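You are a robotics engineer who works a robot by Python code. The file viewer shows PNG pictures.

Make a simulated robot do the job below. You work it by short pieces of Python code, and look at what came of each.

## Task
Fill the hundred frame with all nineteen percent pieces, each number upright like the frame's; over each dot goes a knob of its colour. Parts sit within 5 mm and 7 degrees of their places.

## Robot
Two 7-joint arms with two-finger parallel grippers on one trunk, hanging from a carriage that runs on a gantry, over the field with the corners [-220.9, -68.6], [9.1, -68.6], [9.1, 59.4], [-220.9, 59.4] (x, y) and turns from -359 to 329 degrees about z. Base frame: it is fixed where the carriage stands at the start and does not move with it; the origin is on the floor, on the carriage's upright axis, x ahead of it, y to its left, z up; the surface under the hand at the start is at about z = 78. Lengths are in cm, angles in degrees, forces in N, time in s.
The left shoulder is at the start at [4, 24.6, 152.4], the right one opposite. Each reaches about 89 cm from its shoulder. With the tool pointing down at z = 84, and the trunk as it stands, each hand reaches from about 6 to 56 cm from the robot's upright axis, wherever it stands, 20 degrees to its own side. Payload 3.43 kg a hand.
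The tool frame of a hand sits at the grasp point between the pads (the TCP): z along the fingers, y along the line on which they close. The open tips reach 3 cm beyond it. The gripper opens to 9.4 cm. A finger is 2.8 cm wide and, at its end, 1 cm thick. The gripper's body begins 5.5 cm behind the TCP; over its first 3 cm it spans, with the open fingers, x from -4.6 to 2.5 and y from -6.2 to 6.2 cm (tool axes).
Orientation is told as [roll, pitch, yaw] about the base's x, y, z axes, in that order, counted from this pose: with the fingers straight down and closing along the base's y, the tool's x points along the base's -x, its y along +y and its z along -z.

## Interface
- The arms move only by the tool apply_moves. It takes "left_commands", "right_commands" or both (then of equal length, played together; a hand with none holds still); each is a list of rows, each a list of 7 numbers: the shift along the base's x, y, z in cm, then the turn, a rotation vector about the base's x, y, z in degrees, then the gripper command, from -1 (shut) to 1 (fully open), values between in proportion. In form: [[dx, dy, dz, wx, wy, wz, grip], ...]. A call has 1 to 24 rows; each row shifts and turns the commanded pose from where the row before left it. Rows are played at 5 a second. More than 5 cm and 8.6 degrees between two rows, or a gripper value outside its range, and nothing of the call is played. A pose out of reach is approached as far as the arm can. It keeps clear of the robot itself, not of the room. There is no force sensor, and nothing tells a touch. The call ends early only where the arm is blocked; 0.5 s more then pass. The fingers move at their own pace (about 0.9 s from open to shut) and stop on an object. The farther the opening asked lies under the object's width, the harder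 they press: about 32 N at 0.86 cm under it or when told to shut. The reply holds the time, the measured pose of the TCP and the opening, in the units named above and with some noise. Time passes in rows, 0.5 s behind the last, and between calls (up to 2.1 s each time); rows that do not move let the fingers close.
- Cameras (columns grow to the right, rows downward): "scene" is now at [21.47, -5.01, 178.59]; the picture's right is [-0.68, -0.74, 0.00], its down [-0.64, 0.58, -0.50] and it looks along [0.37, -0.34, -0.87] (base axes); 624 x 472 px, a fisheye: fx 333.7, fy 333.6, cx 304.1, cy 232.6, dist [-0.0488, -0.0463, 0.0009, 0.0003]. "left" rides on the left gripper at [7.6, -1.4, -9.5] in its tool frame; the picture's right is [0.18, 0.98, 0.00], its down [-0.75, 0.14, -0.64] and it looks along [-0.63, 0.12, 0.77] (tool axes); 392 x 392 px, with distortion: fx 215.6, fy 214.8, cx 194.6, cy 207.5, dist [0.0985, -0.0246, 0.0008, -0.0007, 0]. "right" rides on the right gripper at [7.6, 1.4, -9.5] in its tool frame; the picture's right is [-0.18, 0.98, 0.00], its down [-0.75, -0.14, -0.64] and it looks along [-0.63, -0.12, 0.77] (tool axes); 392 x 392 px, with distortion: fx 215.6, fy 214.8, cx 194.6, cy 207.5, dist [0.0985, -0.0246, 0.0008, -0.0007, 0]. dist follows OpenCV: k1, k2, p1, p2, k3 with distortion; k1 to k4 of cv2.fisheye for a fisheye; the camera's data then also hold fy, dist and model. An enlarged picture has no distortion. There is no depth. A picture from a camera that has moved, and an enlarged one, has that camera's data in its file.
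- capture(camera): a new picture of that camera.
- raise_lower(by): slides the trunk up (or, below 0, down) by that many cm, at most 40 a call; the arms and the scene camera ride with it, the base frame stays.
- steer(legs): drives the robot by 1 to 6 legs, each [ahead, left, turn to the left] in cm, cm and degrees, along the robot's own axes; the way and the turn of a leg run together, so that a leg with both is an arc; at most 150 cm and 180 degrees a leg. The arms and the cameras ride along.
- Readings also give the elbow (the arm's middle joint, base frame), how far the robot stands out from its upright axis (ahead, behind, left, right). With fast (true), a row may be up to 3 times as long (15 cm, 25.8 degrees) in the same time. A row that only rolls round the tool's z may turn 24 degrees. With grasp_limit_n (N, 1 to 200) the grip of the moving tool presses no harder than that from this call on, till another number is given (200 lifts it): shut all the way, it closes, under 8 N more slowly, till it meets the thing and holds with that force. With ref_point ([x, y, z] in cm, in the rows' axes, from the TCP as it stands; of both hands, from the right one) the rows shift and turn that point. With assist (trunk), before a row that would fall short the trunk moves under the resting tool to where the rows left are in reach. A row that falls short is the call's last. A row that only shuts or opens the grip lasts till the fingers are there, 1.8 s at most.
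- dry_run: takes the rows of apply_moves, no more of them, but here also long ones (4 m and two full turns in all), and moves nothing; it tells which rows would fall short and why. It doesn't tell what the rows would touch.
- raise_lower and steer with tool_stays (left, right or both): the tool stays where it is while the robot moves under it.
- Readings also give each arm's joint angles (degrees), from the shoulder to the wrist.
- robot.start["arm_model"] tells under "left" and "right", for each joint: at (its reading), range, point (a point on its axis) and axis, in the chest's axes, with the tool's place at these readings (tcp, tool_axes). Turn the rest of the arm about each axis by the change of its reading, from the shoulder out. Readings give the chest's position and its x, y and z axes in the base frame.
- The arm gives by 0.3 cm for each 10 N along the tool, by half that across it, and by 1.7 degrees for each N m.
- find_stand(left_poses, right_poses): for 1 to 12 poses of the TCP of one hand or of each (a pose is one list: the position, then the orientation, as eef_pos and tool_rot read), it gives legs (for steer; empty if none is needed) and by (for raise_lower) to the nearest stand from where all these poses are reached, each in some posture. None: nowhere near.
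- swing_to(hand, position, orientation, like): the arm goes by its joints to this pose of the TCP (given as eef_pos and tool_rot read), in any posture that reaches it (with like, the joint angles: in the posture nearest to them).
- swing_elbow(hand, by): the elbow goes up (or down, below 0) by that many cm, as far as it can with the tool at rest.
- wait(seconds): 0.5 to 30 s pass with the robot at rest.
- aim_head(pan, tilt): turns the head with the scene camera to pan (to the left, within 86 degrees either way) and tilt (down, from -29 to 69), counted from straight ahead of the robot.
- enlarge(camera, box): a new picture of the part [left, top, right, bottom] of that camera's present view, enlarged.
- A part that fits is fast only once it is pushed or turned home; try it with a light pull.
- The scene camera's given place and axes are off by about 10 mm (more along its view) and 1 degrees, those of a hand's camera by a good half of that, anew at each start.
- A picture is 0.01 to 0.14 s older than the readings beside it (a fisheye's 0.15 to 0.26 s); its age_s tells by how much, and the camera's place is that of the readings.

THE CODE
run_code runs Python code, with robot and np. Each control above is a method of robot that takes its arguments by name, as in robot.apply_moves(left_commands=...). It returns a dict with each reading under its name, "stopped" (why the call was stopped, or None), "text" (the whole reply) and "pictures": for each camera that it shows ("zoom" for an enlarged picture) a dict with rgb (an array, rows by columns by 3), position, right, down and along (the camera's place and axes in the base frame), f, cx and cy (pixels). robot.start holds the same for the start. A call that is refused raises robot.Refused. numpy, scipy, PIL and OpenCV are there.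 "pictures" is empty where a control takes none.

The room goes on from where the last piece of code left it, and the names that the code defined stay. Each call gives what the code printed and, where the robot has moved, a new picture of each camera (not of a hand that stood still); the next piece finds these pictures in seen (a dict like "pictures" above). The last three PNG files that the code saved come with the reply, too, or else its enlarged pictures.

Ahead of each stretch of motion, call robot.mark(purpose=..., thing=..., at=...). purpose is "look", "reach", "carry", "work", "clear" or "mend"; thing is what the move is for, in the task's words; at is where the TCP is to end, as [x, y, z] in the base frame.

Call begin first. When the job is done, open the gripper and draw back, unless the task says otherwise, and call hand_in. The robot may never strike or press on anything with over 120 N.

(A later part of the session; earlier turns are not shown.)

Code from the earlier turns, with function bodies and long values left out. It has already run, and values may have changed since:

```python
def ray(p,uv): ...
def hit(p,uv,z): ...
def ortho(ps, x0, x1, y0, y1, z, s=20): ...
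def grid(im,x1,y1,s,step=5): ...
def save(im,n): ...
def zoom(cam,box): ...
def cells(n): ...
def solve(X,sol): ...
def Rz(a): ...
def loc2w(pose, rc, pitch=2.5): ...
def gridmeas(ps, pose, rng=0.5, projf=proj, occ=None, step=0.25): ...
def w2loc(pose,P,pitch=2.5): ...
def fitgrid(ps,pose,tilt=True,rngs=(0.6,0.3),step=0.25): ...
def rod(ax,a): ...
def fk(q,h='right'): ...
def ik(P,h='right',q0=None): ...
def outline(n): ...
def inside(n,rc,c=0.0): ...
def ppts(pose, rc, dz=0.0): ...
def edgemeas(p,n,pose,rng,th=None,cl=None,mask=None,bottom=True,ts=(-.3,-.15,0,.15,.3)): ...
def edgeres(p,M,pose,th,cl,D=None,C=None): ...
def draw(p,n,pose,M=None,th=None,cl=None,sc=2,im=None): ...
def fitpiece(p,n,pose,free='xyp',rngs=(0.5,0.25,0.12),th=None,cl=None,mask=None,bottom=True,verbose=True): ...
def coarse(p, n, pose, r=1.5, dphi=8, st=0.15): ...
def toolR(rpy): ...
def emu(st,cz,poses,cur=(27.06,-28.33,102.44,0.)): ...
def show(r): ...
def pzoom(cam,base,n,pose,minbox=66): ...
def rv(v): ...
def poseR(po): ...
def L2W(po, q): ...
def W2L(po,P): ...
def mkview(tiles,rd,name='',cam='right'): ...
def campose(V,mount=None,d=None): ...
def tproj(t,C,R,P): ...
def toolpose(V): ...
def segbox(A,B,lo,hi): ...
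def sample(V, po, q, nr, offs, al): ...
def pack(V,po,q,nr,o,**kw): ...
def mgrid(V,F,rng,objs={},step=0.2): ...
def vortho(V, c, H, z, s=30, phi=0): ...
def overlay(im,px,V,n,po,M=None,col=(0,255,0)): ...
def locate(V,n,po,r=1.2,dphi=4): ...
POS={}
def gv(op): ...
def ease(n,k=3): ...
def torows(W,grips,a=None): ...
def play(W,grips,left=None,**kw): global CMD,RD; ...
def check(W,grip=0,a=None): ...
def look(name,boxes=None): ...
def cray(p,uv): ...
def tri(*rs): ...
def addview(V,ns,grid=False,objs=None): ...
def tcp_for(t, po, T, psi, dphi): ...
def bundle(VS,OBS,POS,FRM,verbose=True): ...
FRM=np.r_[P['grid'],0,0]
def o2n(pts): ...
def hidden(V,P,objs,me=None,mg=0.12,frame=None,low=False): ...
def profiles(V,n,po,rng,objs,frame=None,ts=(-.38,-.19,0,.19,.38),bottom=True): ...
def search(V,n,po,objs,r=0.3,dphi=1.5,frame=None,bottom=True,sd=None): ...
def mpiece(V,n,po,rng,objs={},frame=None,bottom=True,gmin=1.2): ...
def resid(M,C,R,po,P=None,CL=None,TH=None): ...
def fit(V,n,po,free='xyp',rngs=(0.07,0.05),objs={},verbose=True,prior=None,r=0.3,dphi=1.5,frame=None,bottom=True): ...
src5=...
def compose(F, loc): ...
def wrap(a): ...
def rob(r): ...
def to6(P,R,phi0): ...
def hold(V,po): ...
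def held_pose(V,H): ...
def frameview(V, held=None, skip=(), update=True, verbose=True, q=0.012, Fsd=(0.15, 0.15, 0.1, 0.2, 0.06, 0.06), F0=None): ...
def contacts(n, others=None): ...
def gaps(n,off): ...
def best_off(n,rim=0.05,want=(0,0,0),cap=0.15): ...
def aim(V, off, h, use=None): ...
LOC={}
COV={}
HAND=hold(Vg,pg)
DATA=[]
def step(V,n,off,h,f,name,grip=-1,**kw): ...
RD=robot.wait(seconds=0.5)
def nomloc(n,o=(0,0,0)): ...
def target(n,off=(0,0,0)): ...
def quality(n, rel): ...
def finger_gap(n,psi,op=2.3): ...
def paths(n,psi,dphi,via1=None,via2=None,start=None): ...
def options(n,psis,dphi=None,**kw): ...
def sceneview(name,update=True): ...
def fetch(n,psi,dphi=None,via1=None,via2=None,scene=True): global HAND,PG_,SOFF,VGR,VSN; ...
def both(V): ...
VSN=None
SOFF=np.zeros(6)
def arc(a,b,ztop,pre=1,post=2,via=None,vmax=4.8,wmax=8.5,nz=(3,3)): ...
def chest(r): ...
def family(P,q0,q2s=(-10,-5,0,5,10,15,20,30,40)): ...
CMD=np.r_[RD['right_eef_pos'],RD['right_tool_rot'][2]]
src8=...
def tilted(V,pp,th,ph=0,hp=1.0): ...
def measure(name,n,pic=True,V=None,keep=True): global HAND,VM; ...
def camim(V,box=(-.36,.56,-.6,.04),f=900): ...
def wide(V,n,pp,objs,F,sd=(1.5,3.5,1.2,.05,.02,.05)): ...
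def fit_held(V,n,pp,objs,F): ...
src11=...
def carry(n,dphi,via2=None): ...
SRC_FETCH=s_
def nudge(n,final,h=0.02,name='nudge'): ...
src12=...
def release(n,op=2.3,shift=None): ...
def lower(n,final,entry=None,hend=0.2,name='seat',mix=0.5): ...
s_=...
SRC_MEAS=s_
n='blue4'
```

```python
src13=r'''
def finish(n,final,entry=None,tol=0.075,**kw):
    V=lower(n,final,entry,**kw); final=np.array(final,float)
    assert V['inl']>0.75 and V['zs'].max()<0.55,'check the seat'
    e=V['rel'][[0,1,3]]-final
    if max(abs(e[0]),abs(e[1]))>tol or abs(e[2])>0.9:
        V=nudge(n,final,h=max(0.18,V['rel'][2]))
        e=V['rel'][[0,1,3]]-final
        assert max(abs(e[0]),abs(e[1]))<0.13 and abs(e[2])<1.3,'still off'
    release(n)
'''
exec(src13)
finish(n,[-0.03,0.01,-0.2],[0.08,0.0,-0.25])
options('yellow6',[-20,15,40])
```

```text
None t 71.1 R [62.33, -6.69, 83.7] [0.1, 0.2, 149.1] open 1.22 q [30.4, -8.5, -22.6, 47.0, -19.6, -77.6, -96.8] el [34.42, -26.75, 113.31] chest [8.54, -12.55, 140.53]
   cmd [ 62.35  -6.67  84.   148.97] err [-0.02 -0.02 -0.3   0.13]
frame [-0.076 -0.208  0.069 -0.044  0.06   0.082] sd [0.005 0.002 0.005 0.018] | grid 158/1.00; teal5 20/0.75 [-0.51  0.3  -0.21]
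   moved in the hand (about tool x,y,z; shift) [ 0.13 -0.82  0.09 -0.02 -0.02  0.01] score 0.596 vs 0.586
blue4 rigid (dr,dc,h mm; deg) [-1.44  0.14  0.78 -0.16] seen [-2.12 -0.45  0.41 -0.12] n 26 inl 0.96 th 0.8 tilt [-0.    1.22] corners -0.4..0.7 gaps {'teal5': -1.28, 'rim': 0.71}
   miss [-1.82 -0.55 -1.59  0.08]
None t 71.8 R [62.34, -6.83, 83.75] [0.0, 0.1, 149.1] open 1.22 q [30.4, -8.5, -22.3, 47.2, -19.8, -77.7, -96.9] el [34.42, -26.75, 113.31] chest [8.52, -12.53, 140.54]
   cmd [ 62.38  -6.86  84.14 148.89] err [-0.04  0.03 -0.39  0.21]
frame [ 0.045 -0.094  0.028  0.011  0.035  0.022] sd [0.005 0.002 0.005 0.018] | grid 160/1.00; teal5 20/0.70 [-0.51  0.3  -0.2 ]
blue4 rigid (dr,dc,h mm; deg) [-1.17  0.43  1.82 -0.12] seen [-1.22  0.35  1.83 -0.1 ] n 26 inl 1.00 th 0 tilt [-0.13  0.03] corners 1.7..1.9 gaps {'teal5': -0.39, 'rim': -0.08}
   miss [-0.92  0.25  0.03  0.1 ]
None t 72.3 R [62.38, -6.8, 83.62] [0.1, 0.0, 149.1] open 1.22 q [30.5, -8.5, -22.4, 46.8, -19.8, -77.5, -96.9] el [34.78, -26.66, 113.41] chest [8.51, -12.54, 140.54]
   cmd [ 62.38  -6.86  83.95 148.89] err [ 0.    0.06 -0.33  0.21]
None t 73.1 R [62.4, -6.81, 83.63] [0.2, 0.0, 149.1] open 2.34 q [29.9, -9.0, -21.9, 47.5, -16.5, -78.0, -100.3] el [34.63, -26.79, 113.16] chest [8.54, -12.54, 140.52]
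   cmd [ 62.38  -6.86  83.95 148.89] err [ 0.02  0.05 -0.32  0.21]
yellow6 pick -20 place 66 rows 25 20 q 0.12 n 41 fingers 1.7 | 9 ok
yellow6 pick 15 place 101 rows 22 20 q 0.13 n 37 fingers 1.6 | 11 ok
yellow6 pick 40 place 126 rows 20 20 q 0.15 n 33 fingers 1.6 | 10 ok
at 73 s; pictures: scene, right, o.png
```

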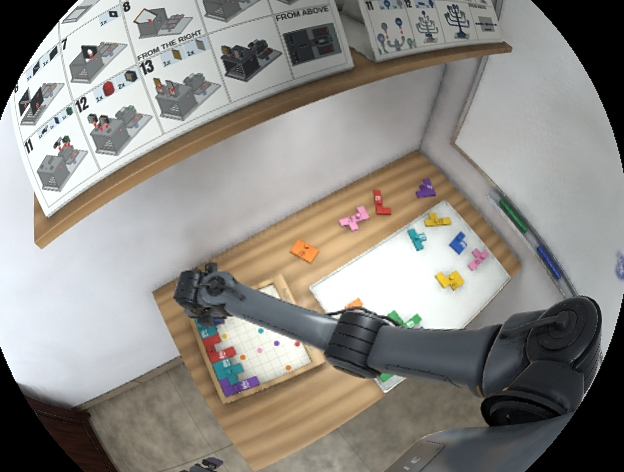

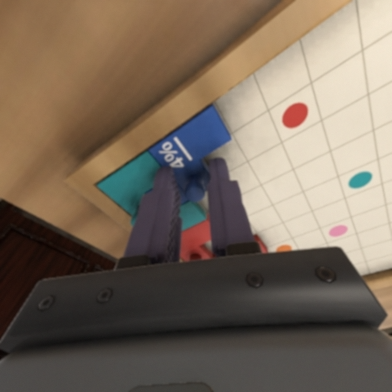

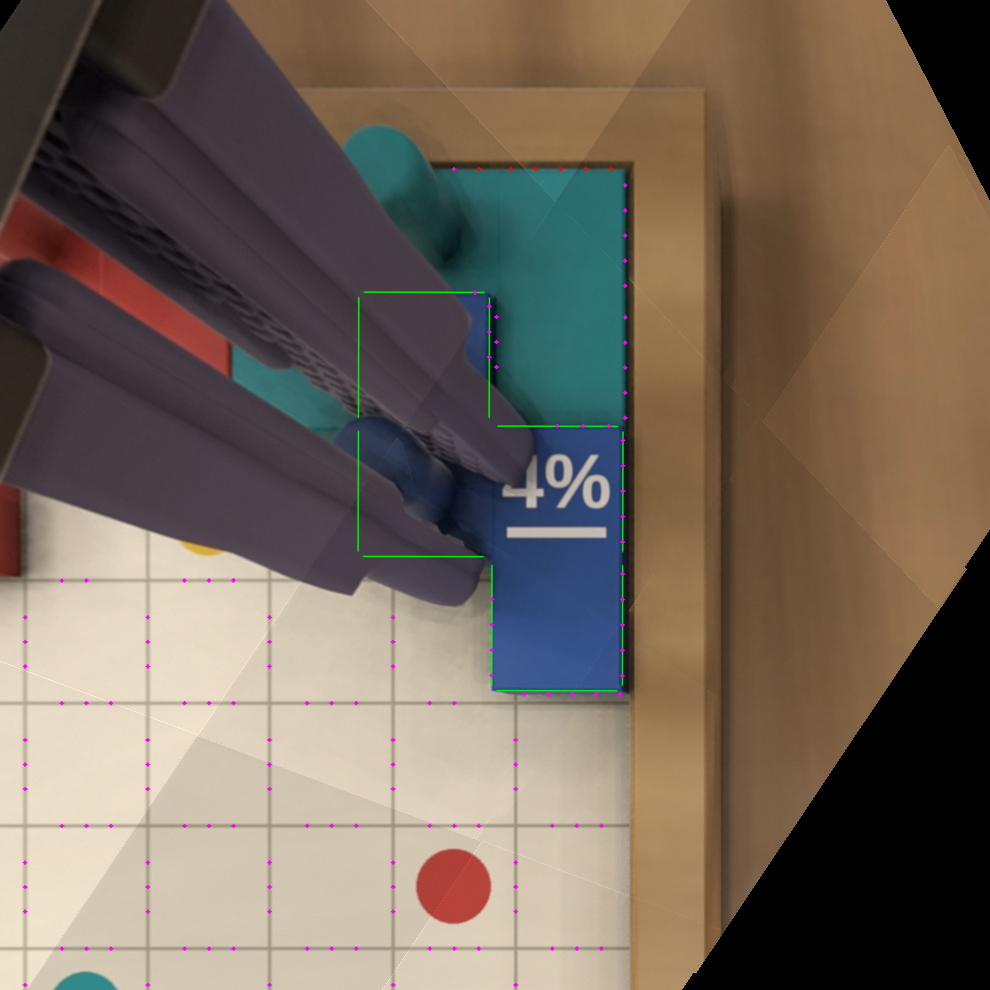

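```python
LOC['blue4']=np.array([-0.09,0.025,-0.1])
s_=SRC_MEAS.replace("    V.update(ph=ph","    V['e']=W2L(F,toolpose(V)[0])-W2L(FRM,CMD[:3]); print('   arm off its command (mm)',(V['e']*10).round(2))\n    V.update(ph=ph"); exec(s_); SRC_MEAS=s_
EM=np.array([-0.01,0.02])
src14=r'''
def lower(n,final,entry=None,hend=0.25,name='seat',mix=0.5,w=0.35):
    V=VM; entry=best_off(n) if entry is None else np.array(entry,float); final=np.array(final,float)
    tl=np.hypot(*(V['ph'][4:]-V['pp'][4:]))>1.0
    u1=V['rel'].copy(); u2=V['rel'].copy()
    if tl: u2[:3]=V['rel0'][:3]; u1[:3]=V['rel'][:3]*(1-mix)+mix*u2[:3]; u1[2]=u2[2]
    c=(1-w)*(V['e'][:2]-EM); u1[:2]-=c; u2[:2]-=c
    W=[aim(V,entry,min(u1[2],1.3),u1),aim(V,entry,1.1,u1),aim(V,entry,0.85,u1),aim(V,entry,0.55,u1),aim(V,final,0.38,u2),aim(V,final,hend,u2),aim(V,final,hend,u2)]
    play(W,-1); V2=measure(name+'_'+n,n,keep=False); e=V2['rel']-np.r_[final[:2],hend,final[2]]; DATA.append((n,name,e,V['e'],V2['e'])); print('   miss',(e*[10,10,10,1]).round(2)); return V2
def finish(n,final,entry=None,tol=0.09,**kw):
    V=lower(n,final,entry,**kw); final=np.array(final,float)
    assert V['inl']>0.75 and V['zs'].max()<0.6,'check the seat'
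    def bad(V,tol):
        e=V['rel'][[0,1,3]]-final; return e[0]>tol or e[0]<-0.25 or abs(e[1])>tol+0.02 or abs(e[2])>1.0
    if bad(V,tol):
        V=nudge(n,final,h=max(0.2,V['rel'][2])); assert not bad(V,0.14),'still off'
    release(n)
'''
exec(src14)
n='yellow6'; fetch(n,30)
```

```text
None t 78.3 R [35.78, -69.14, 82.54] [-0.1, 0.1, 30.0] open 1.2 q [-0.6, -1.5, 68.8, 88.7, 0.7, -86.9, -90.2] el [17.58, -37.94, 106.41] chest [8.56, -12.58, 140.52]
   cmd [ 35.54 -68.99  82.48  30.  ] err [ 0.24 -0.15  0.06  0.  ]
yellow6  n= 54 [ 35.663 -69.281  79.257  -3.106   0.      0.   ] med 0.0030 inl 0.96 sd [0.005 0.003 0.01  0.056]
in hand [0.214 0.035 3.373] moved [ 0.12 -0.29  0.04  0.35] inl 0.96 n 54
frame [-0.044 -0.003  0.054  0.005  0.061  0.021] sd [0.004 0.001 0.016 0.008] | grid 381/0.91; purple5 60/0.80 [0.32 0.44 0.53]; teal6 50/0.90 [0.44 0.13 0.1 ]; red6 67/0.76 [-0.08  0.1   0.54]; teal5 55/0.73 [-0.69  0.18 -0.11]; blue4 50/0.76 [-1.35  0.25 -0.06]
None t 82.8 R [57.46, -5.8, 84.76] [0.2, 0.1, 115.8] open 1.19 q [20.1, -8.4, -24.8, 63.3, -12.5, -85.0, -67.9] el [29.4, -27.51, 110.11] chest [8.41, -12.53, 140.35]
   cmd [ 57.37  -5.93  85.1  115.8 ] err [ 0.09  0.13 -0.34 -0.  ]
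frame [ 0.038 -0.055  0.031 -0.051 -0.012  0.036] sd [0.003 0.002 0.005 0.015] | grid 133/1.00; purple5 26/0.46 [0.24 0.34 0.39]; teal6 28/0.82 [0.58 0.15 0.08]; red6 14/1.00 [-0.01  0.11  0.69]; teal5 37/1.00 [-0.67  0.19 -0.06]; blue4 42/0.98 [-1.26  0.27 -0.01]
   moved in the hand (about tool x,y,z; shift) [ 0.67 -0.57 -0.02  0.01  0.02  0.  ] score 0.629 vs 0.616
yellow6 rigid (dr,dc,h mm; deg) [-1.19  1.15 12.5   0.13] seen [-1.26  1.22 12.61  0.05] n 54 inl 1.00 th 0.9 tilt [ 0.36 -0.46] corners 12.3..13.0 gaps {'teal5': -0.03, 'blue4': -0.38, 'red6': -0.77}
   arm off its command (mm) [-1.4   0.86 -2.  ]
best offset [0.11 0.49 0.25] {'teal5': 1.22, 'blue4': 0.31, 'red6': 0.29}
at 83 s; pictures: scene, right, o.png
```

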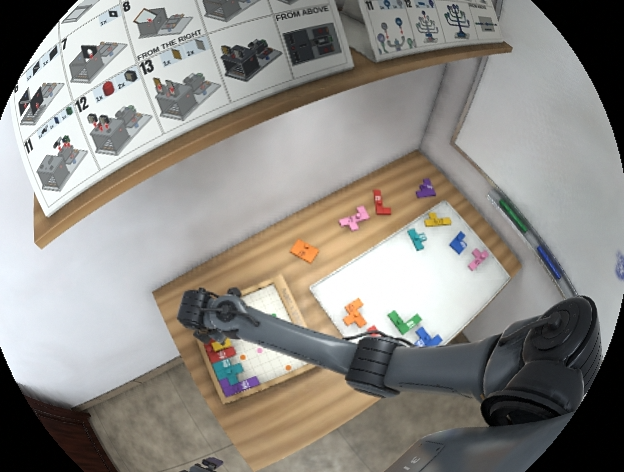

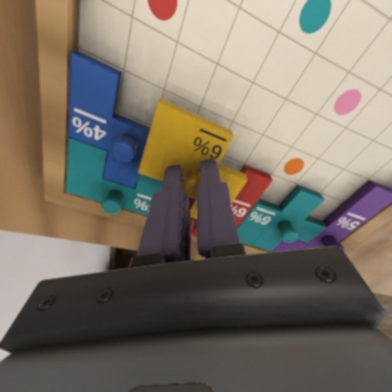

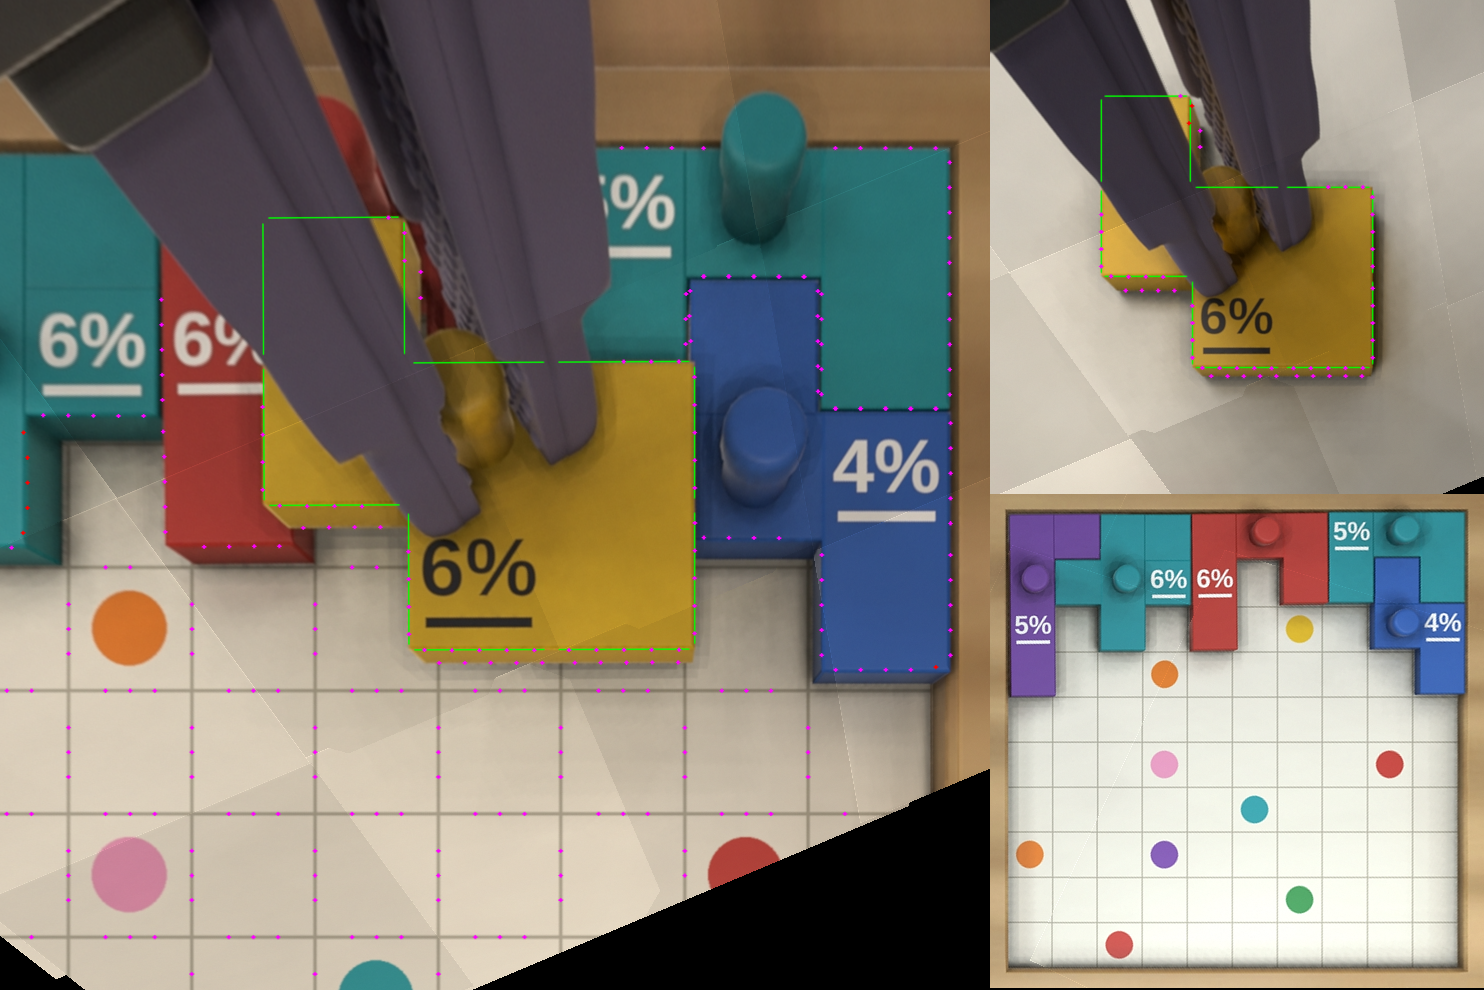

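```python
finish(n,[-0.03,0.04,0.15],[0.09,0.045,0.2])
options('blue6',[30,60,90])
```

```text
None t 84.4 R [57.26, -5.94, 83.82] [0.1, 0.0, 116.3] open 1.19 q [20.2, -8.2, -25.1, 61.8, -12.6, -83.3, -68.0] el [29.46, -27.87, 110.2] chest [8.41, -12.53, 140.35]
   cmd [ 57.33  -5.94  84.09 115.9 ] err [-0.07 -0.   -0.27  0.4 ]
frame [-0.059 -0.111  0.06  -0.087 -0.014 -0.017] sd [0.003 0.002 0.005 0.016] | grid 122/1.00; purple5 17/0.88 [0.18 0.24 0.31]; teal6 24/0.83 [0.65 0.21 0.05]; red6 12/1.00 [0.06 0.1  0.78]; teal5 39/1.00 [-0.7   0.2  -0.03]; blue4 43/0.77 [-1.15  0.36 -0.04]
   moved in the hand (about tool x,y,z; shift) [ 0.46 -0.63 -0.04  0.01  0.01 -0.  ] score 0.630 vs 0.623
yellow6 rigid (dr,dc,h mm; deg) [ 0.34 -0.    2.75  0.61] seen [ 0.2  -0.05  2.84  0.66] n 51 inl 1.00 th 0.8 tilt [ 0.62 -0.18] corners 2.4..3.2 gaps {'teal5': 1.06, 'blue4': 0.77, 'red6': -0.16}
   arm off its command (mm) [ 0.02  0.08 -1.64]
   miss [ 0.5  -0.45  0.34  0.51]
None t 84.9 R [57.4, -5.95, 83.58] [0.1, 0.0, 116.3] open 1.19 q [20.5, -8.2, -25.2, 61.0, -12.5, -82.8, -68.0] el [29.7, -27.73, 110.23] chest [8.42, -12.53, 140.35]
   cmd [ 57.33  -5.94  83.81 115.9 ] err [ 0.07 -0.01 -0.23  0.4 ]
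None t 85.6 R [57.4, -5.94, 83.59] [0.0, -0.1, 116.3] open 2.3 q [20.5, -8.2, -25.3, 61.0, -12.5, -82.8, -68.0] el [29.7, -27.73, 110.23] chest [8.41, -12.53, 140.35]
   cmd [ 57.33  -5.94  83.81 115.9 ] err [ 0.07 -0.   -0.22  0.4 ]
blue6 pick 30 place 23 rows 17 16 q 0.12 n 43 fingers 4.4 | 9 ok
blue6 pick 60 place 53 rows 17 16 q 0.14 n 36 fingers 4.3 | 9 ok
blue6 pick 90 place 83 rows 17 16 q 0.15 n 31 fingers 5.1 | 9 ok
at 86 s; pictures: scene, right, o.png
```

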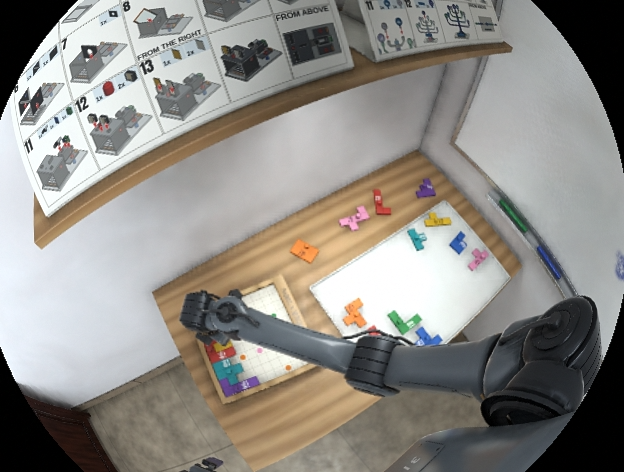

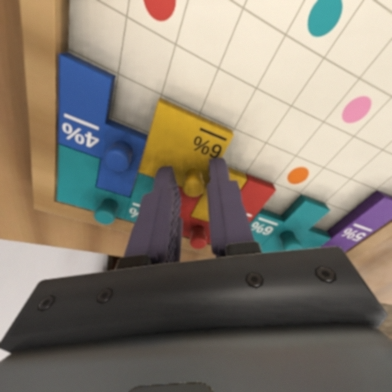

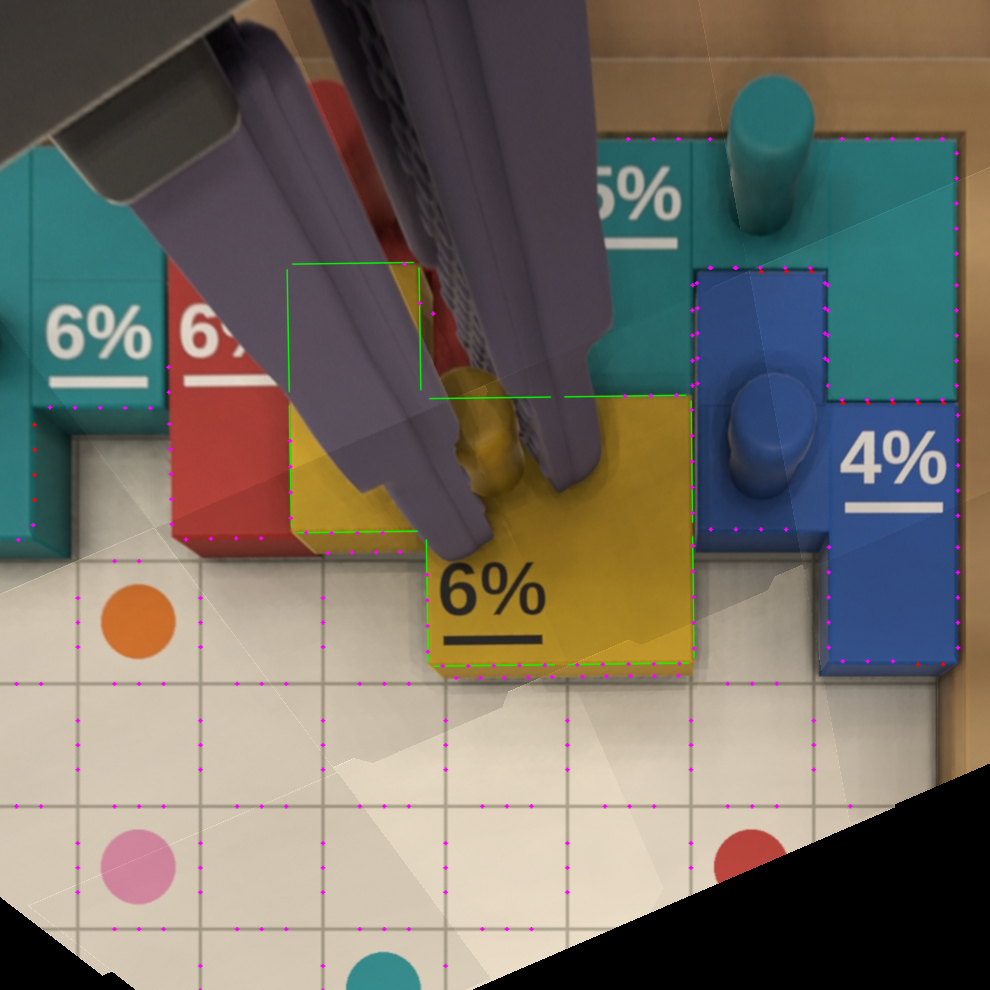

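```python
n='blue6'; fetch(n,45)
```

```text
stopped in row 18 (right hand): the arm was blocked; the commanded pose is now the measured one t 93.1 R [26.63, -51.02, 82.66] [0.2, 0.1, 45.1] open 1.42 q [11.4, 81.9, -86.6, 115.0, -17.7, -31.9, 63.4] el [23.74, -68.27, 132.58] chest [8.41, -12.54, 140.33]
   cmd [ 26.55 -50.94  82.48  45.  ] err [ 0.08 -0.08  0.18  0.1 ]
clock: 93.1
left_eef_pos: [25.03, 15.57, 90.43]
left_tool_rot: [0.0, 0.0, 39.4]
left_opening: 9.42
left_joint angles: [-38.2, 7.7, -9.0, 129.6, 27.7, -90.9, 14.0]
left_elbow: [-10.24, 13.59, 111.84]
right_eef_pos: [26.63, -51.02, 82.66]
right_tool_rot: [0.2, 0.1, 45.1]
right_opening: 1.42
right_joint angles: [11.4, 81.9, -86.6, 115.0, -17.7, -31.9, 63.4]
right_elbow: [23.74, -68.27, 132.58]
right joints allow a turn about the tool's z of: [110.0, -230.0]
trunk travel left (down, up): [-55.7, 22.4]
robot x, y, heading: [8.38, -12.7, 9.4]
stands out: [27.3, 21.6, 34.6, 64.7]
chest position: [8.41, -12.54, 140.33]
chest axes: [[0.9865, 0.1636, -0.0001], [-0.1636, 0.9865, -0.0001], [0.0, 0.0002, 1.0]]
head pan, tilt: [-42.5, 60.0]
stopped in row 18 (right hand): the arm was blocked; the commanded pose is now the measured one
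Traceback (most recent call last):
  File "code64", line 2, in <module>
    n='blue6'; fetch(n,45)
               ~~~~~^^^^^^
RuntimeError: move did not end as planned
at 93 s; pictures: scene, right
```

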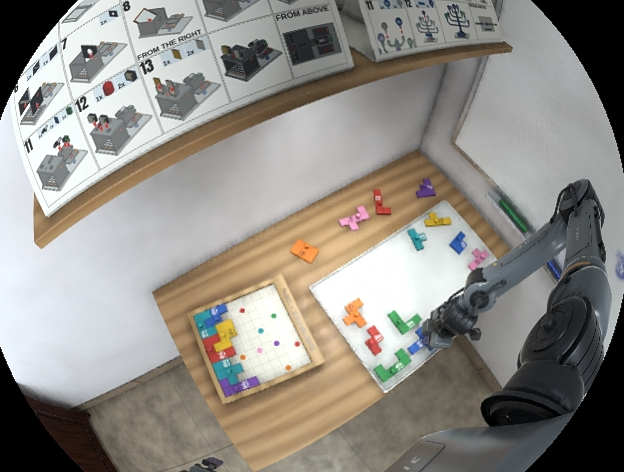

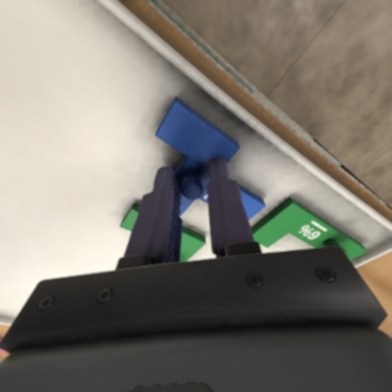

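```python
CMD=np.r_[RD['right_eef_pos'],RD['right_tool_rot'][2]]
play([CMD],-1)
s_=SRC_FETCH; i=s_.index("    assert 1.05<"); 
exec("def gripped(n,scene=True):\n    global HAND,VGR,VSN,SOFF,PG_\n"+s_[i:s_.index("    carry(n,dphi,via2)")])
gripped(n)
for m in ('green5','green6'):
    p_,M_=fit(VGR,m,POS[m],'xyp',objs={j:POS[j] for j in POS if j not in LOC and j!=m},r=0.4); print(m,(p_-POS[m]).round(2))
t=target(n)
for via in (None,(42,-35),(30,-30)):
    W=arc(CMD,[t[0],t[1],t[2]+4.8,37.5],88.2,via=via); print(via,len(W),check(W,-1))
```

```text
None t 94.2 R [26.66, -51.0, 82.63] [0.2, 0.1, 45.1] open 1.23 q [11.4, 81.8, -86.6, 115.0, -17.6, -32.0, 63.3] el [23.74, -68.27, 132.58] chest [8.42, -12.53, 140.35]
   cmd [ 26.63 -51.02  82.66  45.1 ] err [ 0.03  0.02 -0.03  0.  ]
blue6    n= 55 [ 26.698 -50.764  79.296  89.887   0.      0.   ] med 0.0022 inl 1.00 sd [0.005 0.008 0.014 0.043]
in hand [0.038 0.026 3.363] moved [ 0.14  0.17  0.09 -0.05] inl 1.00 n 55
frame [-0.034 -0.005  0.048 -0.     0.053  0.006] sd [0.004 0.001 0.017 0.008] | grid 348/0.91; purple5 60/0.78 [0.26 0.44 0.5 ]; teal6 50/0.90 [0.46 0.12 0.1 ]; red6 66/0.55 [-0.09 -0.07  0.4 ]; teal5 60/0.73 [-0.74  0.13  0.08]; blue4 47/0.70 [-1.43  0.33 -0.05]; yellow6 42/0.93 [0.76 0.36 0.65]
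green5   n= 18 [ 35.314 -47.203  79.213  -0.256   0.      0.   ] med 0.0031 inl 0.89 sd [0.036 0.017 0.405]
green5 [ 0.14  0.15  0.   -0.24  0.    0.  ]
green6   n= 54 [ 25.422 -37.451  79.213   0.075   0.      0.   ] med 0.0058 inl 0.78 sd [0.004 0.005 0.071]
green6 [0.07 0.19 0.   0.07 0.   0.  ]
None 16 ok
(42, -35) 17 ok
(30, -30) 17 ok
at 94 s; pictures: scene, right, g.png
```

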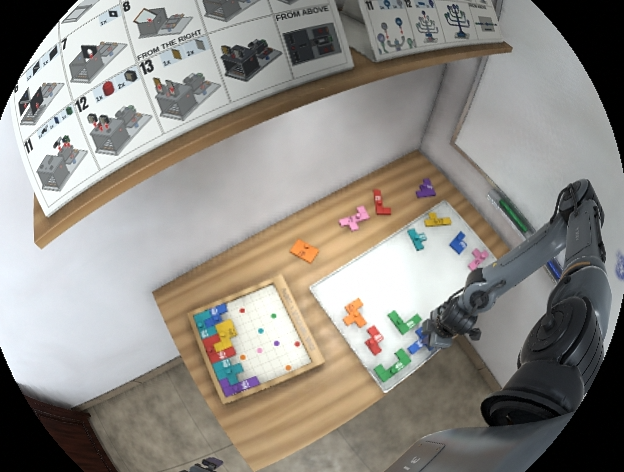

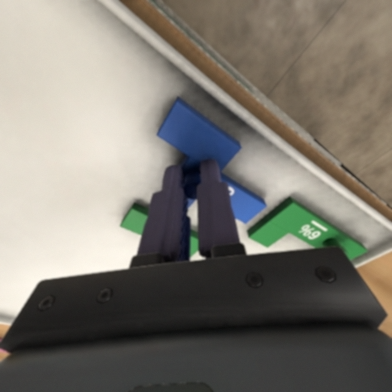

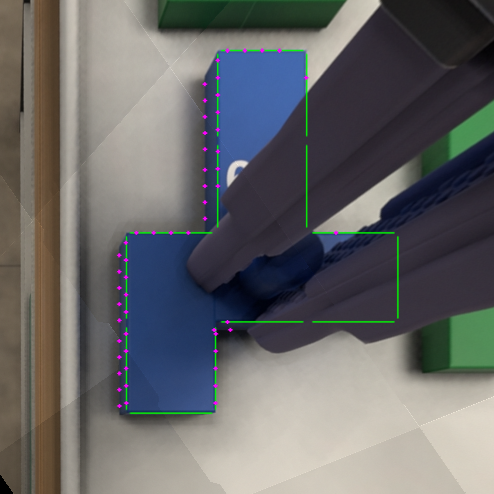

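```python
carry(n,wrap(FRM[3]-POS[n][3]))
```

```text
None t 98.1 R [45.12, -9.4, 84.97] [0.0, -0.1, 38.3] open 1.23 q [57.6, 13.2, -100.5, 83.3, -67.4, -29.2, 128.3] el [45.04, -36.44, 121.89] chest [8.41, -12.53, 140.34]
   cmd [45.   -9.37 85.09 38.11] err [ 0.12 -0.03 -0.12  0.19]
frame [-0.004 -0.029 -0.142 -0.058 -0.01  -0.034] sd [0.003 0.002 0.004 0.012] | grid 238/1.00; purple5 52/0.94 [0.37 0.21 0.36]; teal6 18/0.89 [0.45 0.02 0.15]
blue6 rigid (dr,dc,h mm; deg) [ 0.08  0.76 15.24  0.56] seen [-0.09  0.69 15.23  0.6 ] n 61 inl 1.00 th 0 tilt [ 0.08 -0.18] corners 15.1..15.4 gaps {'rim': 0.86, 'teal6': -0.11, 'purple5': 0.33}
   arm off its command (mm) [-0.34 -0.15  0.74]
best offset [0.61 0.54 0.35] {'rim': 0.77, 'teal6': 0.37, 'purple5': 0.46}
at 98 s; pictures: scene, right, o.png
```

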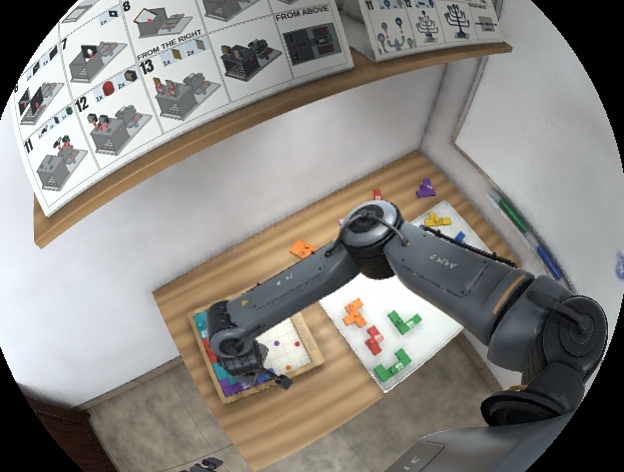

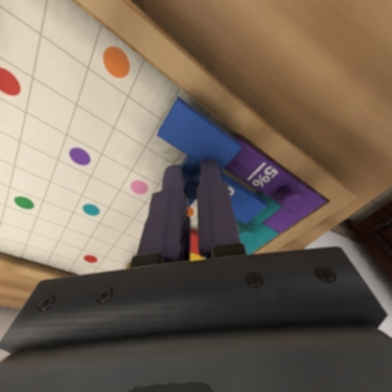

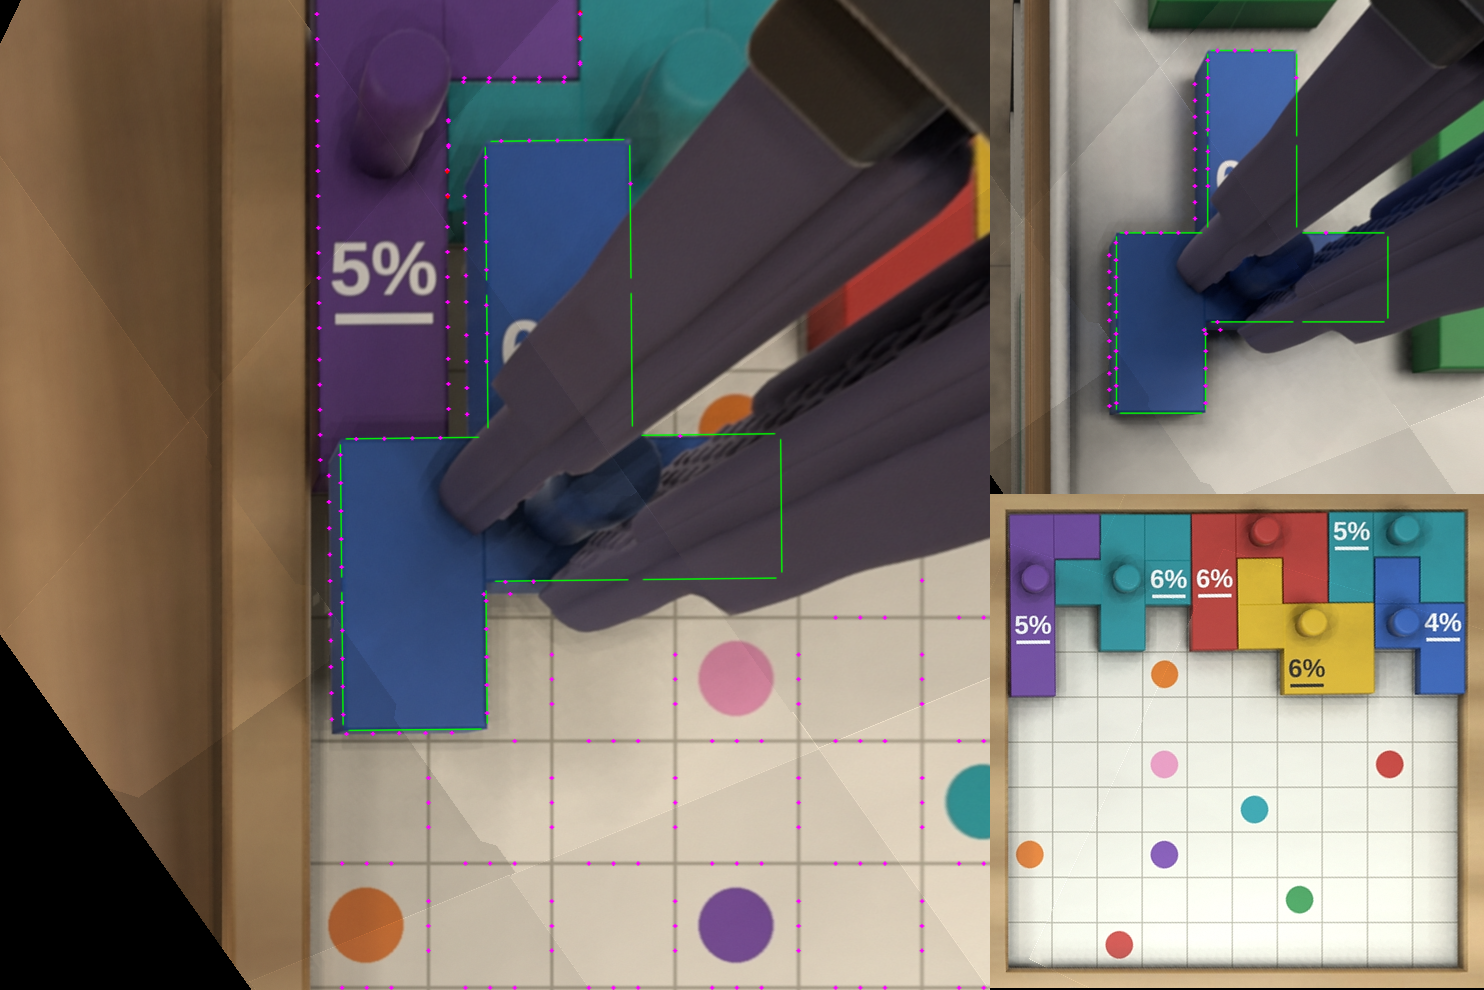

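```python
finish(n,[0.0,0.025,0.15],[0.12,0.05,0.3],w=0.6)
options('orange5',[35,65,95])
```

```text
None t 99.6 R [44.89, -9.17, 83.62] [-0.1, -0.2, 37.7] open 1.23 q [56.3, 12.6, -101.1, 81.0, -65.5, -29.4, 126.8] el [44.27, -35.94, 121.27] chest [8.41, -12.53, 140.34]
   cmd [44.94 -9.36 83.82 37.66] err [-0.05  0.19 -0.2   0.04]
frame [ 0.038 -0.031 -0.008 -0.05   0.005  0.104] sd [0.004 0.002 0.004 0.014] | grid 200/1.00; purple5 53/0.81 [0.23 0.11 0.27]; teal6 13/1.00 [ 0.38 -0.02  0.09]
blue6 rigid (dr,dc,h mm; deg) [-0.31 -0.23  1.03  0.05] seen [-0.43 -0.27  1.02  0.03] n 38 inl 1.00 th 0 tilt [ 0.06 -0.19] corners 0.9..1.1 gaps {'rim': 0.01, 'teal6': -0.39, 'purple5': -0.28}
   arm off its command (mm) [-0.74 -0.57 -0.74]
   miss [-0.43 -0.52 -1.48 -0.12]
None t 99.9 R [44.91, -9.29, 83.51] [-0.1, -0.2, 37.8] open 1.23 q [56.2, 12.5, -101.1, 80.7, -65.3, -29.4, 126.6] el [44.47, -35.85, 121.26] chest [8.42, -12.53, 140.34]
   cmd [44.94 -9.36 83.72 37.66] err [-0.03  0.07 -0.21  0.14]
None t 100.7 R [44.91, -9.28, 83.51] [-0.1, -0.2, 37.8] open 2.34 q [56.2, 12.5, -101.1, 80.7, -65.3, -29.4, 126.6] el [44.47, -35.85, 121.26] chest [8.41, -12.53, 140.34]
   cmd [44.94 -9.36 83.72 37.66] err [-0.03  0.08 -0.21  0.14]
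orange5 pick 35 place 27 rows 12 13 q 0.14 n 35 fingers 2.4 | 6 ok
orange5 pick 65 place 57 rows 12 13 q 0.16 n 31 fingers 2.1 | 6 ok
orange5 pick 95 place 87 rows 13 13 q 0.15 n 32 fingers 2.1 | 7 ok
at 101 s; pictures: scene, right, o.png
```

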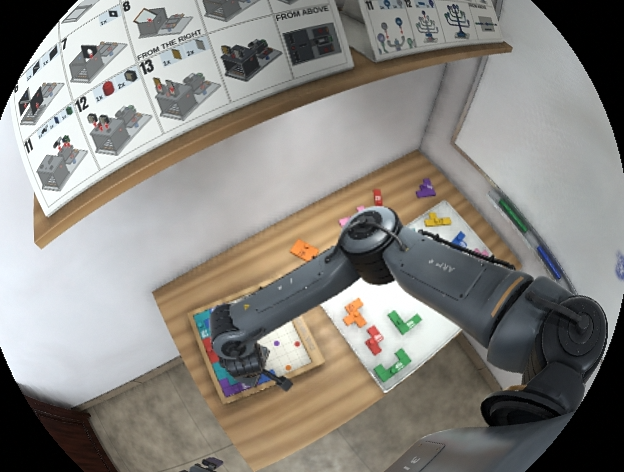

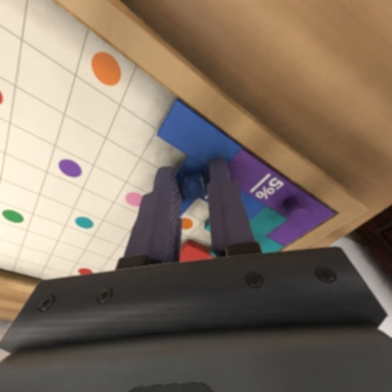

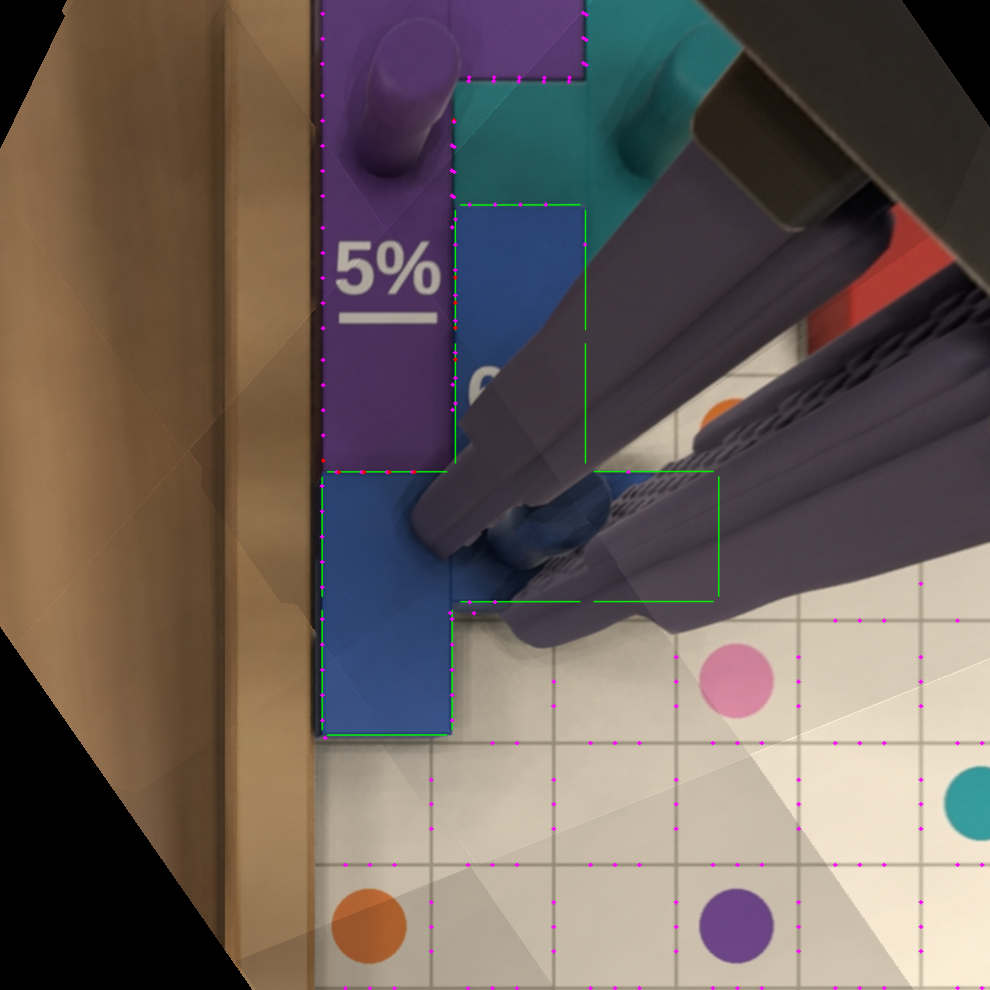

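```python
EM=np.array([-0.04,-0.02])
n='orange5'; fetch(n,45)
```

```text
None t 104.1 R [43.71, -38.8, 82.45] [0.0, 0.0, 45.1] open 1.24 q [54.4, 57.5, -107.4, 102.5, -45.1, -27.3, 91.0] el [37.36, -59.81, 127.38] chest [8.43, -12.56, 140.37]
   cmd [ 43.78 -38.83  82.48  45.  ] err [-0.07  0.03 -0.03  0.1 ]
orange5  n= 52 [ 43.77  -38.947  79.132  90.249   0.      0.   ] med 0.0066 inl 0.92 sd [0.007 0.007 0.013 0.082]
in hand [0.019 0.038 3.384] moved [-0.01 -0.11 -0.08  0.24] inl 0.92 n 52
frame [-0.06  -0.025  0.066 -0.001  0.037  0.033] sd [0.005 0.001 0.019 0.009] | grid 312/0.94; purple5 59/0.92 [0.17 0.33 0.32]; teal6 50/0.90 [ 0.28  0.22 -0.02]; red6 66/0.62 [-0.12 -0.08  0.29]; teal5 60/0.80 [-0.73  0.11  0.15]; blue4 45/0.84 [-1.49  0.36 -0.11]; yellow6 50/0.90 [0.96 0.42 0.44]; blue6 70/0.83 [-0.64 -0.06  0.15]
None t 107.2 R [50.11, -7.4, 84.9] [0.2, -0.3, 37.1] open 1.23 q [59.7, 8.9, -99.3, 71.4, -66.1, -23.7, 122.0] el [45.68, -33.49, 122.91] chest [8.51, -12.55, 140.3]
   cmd [50.   -7.56 85.12 37.09] err [ 0.11  0.16 -0.22  0.01]
frame [ 0.088 -0.061 -0.04   0.019 -0.029 -0.081] sd [0.003 0.002 0.005 0.013] | grid 187/1.00; purple5 58/0.97 [0.16 0.18 0.17]; teal6 46/1.00 [ 0.23  0.07 -0.11]; red6 10/0.40 [-0.08 -0.2   0.36]; yellow6 9/1.00 [1.04 0.41 0.42]; blue6 58/0.86 [-0.67 -0.33  0.17]
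orange5 rigid (dr,dc,h mm; deg) [-2.53  1.32 14.81 -0.1 ] seen [-2.51  1.27 14.81 -0.12] n 52 inl 1.00 th 0 tilt [0.43 0.05] corners 14.5..15.1 gaps {'red6': -2.05, 'teal6': -2.21, 'blue6': 2.19}
   arm off its command (mm) [-2.06  1.34  0.31]
best offset [-0.16 -0.02 -0.19] {'red6': 0.32, 'teal6': 0.1, 'blue6': 0.01}
at 107 s; pictures: scene, right, o.png
```

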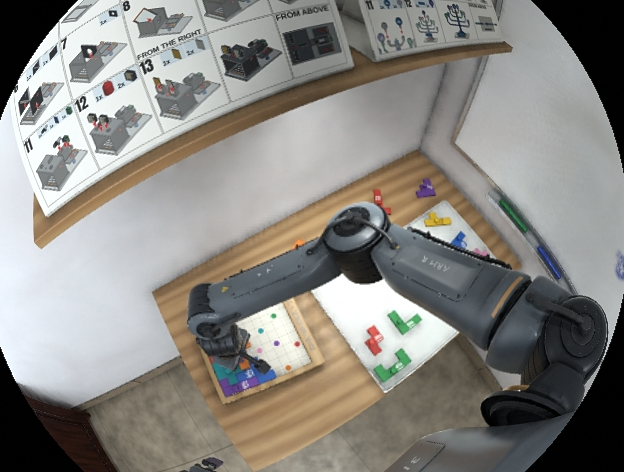

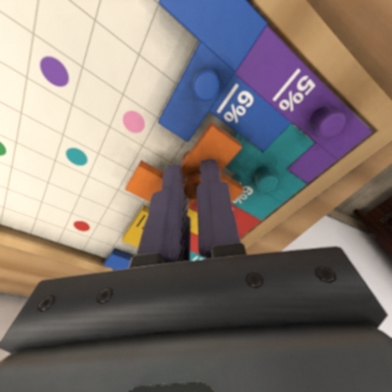

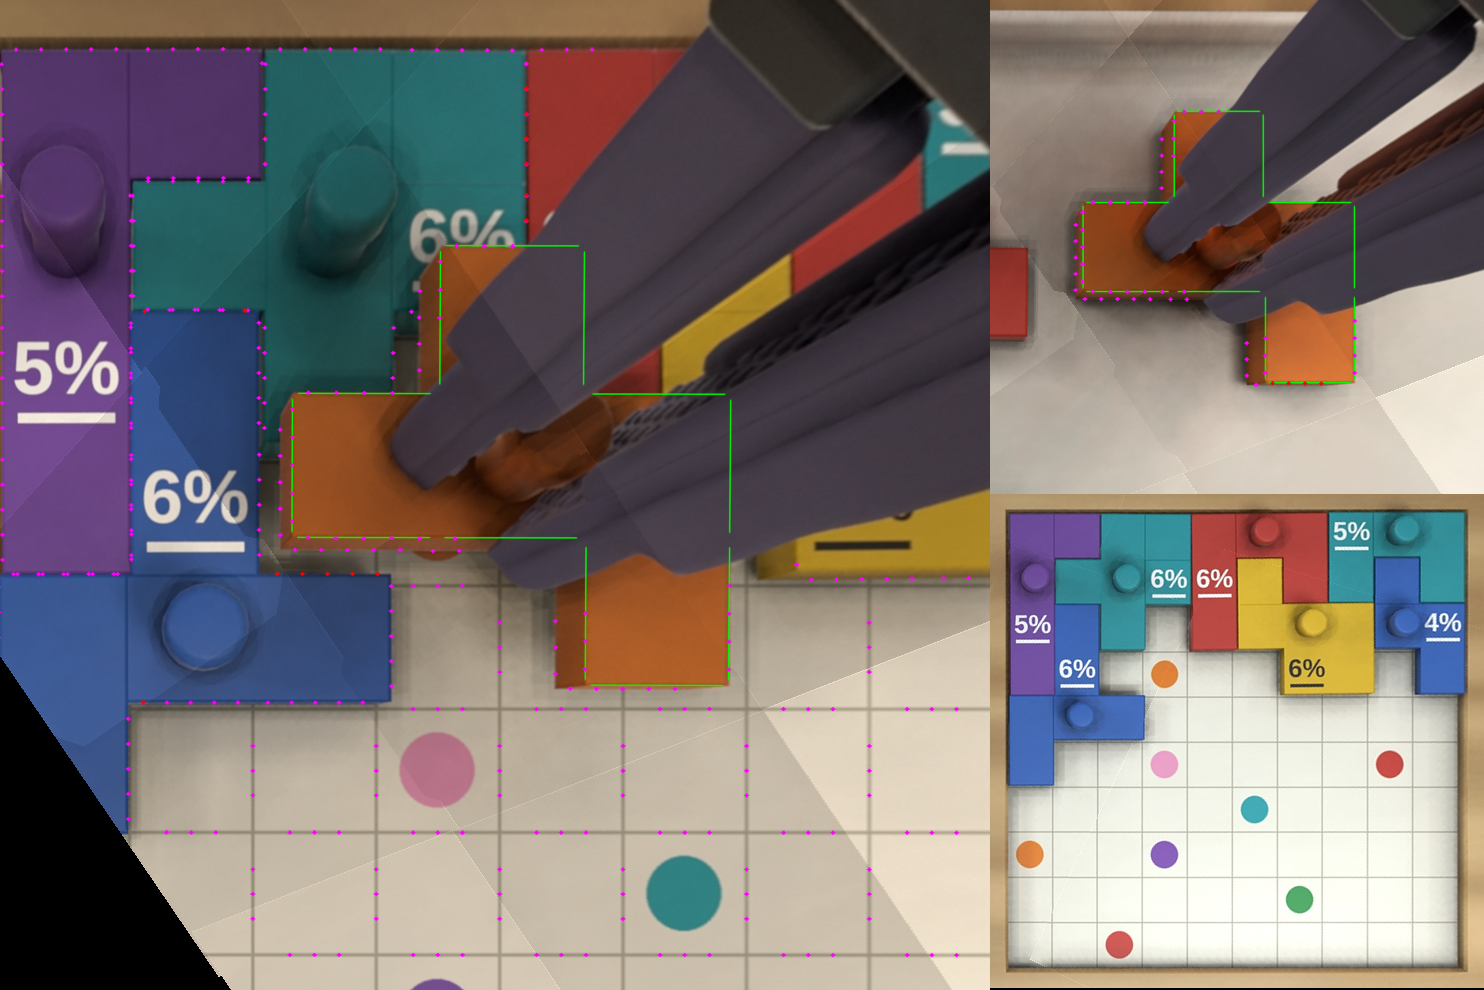

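```python
src15=r'''
def approach(n,entry,h=1.2,w=0.6):
    V=VM; u=V['rel'].copy(); u[:2]-=(1-w)*(V['e'][:2]-EM); g=aim(V,np.array(entry,float),min(h+max(0,V['rel'][2]-V['zs'].min()),V['rel'][2]),u)
    play([CMD+(g-CMD)*[.7,.7,.3,.7],g,g],-1); V2=measure('near_'+n,n,keep=False); print('   miss',((V2['rel'][[0,1,3]]-entry)*[10,10,1]).round(2)); return V2
'''
exec(src15)
V=approach(n,[0.02,-0.005,-0.1])
```

```text
None t 108.0 R [49.95, -7.61, 84.79] [0.2, -0.3, 37.1] open 1.23 q [59.4, 9.3, -99.4, 71.8, -65.9, -23.9, 122.0] el [45.64, -33.83, 122.54] chest [8.51, -12.55, 140.3]
   cmd [49.9  -7.76 84.87 37.11] err [ 0.05  0.15 -0.08 -0.01]
frame [ 0.004 -0.035  0.044 -0.111 -0.007 -0.095] sd [0.003 0.002 0.005 0.013] | grid 186/1.00; purple5 56/0.98 [0.14 0.11 0.13]; teal6 46/1.00 [ 0.2  -0.02 -0.19]; red6 10/0.80 [-0.04 -0.33  0.39]; yellow6 9/1.00 [1.16 0.4  0.4 ]; blue6 55/0.65 [-0.7  -0.41  0.2 ]
orange5 rigid (dr,dc,h mm; deg) [ 0.77 -0.11 12.57 -0.11] seen [ 0.81 -0.19 12.65 -0.17] n 52 inl 0.92 th 0 tilt [0.42 0.06] corners 12.3..12.9 gaps {'red6': 0.7, 'teal6': 0.43, 'blue6': -0.97}
   arm off its command (mm) [-0.83  0.61  0.55]
   miss [ 0.61 -0.14 -0.07]
at 108 s; pictures: scene, right, o.png
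```

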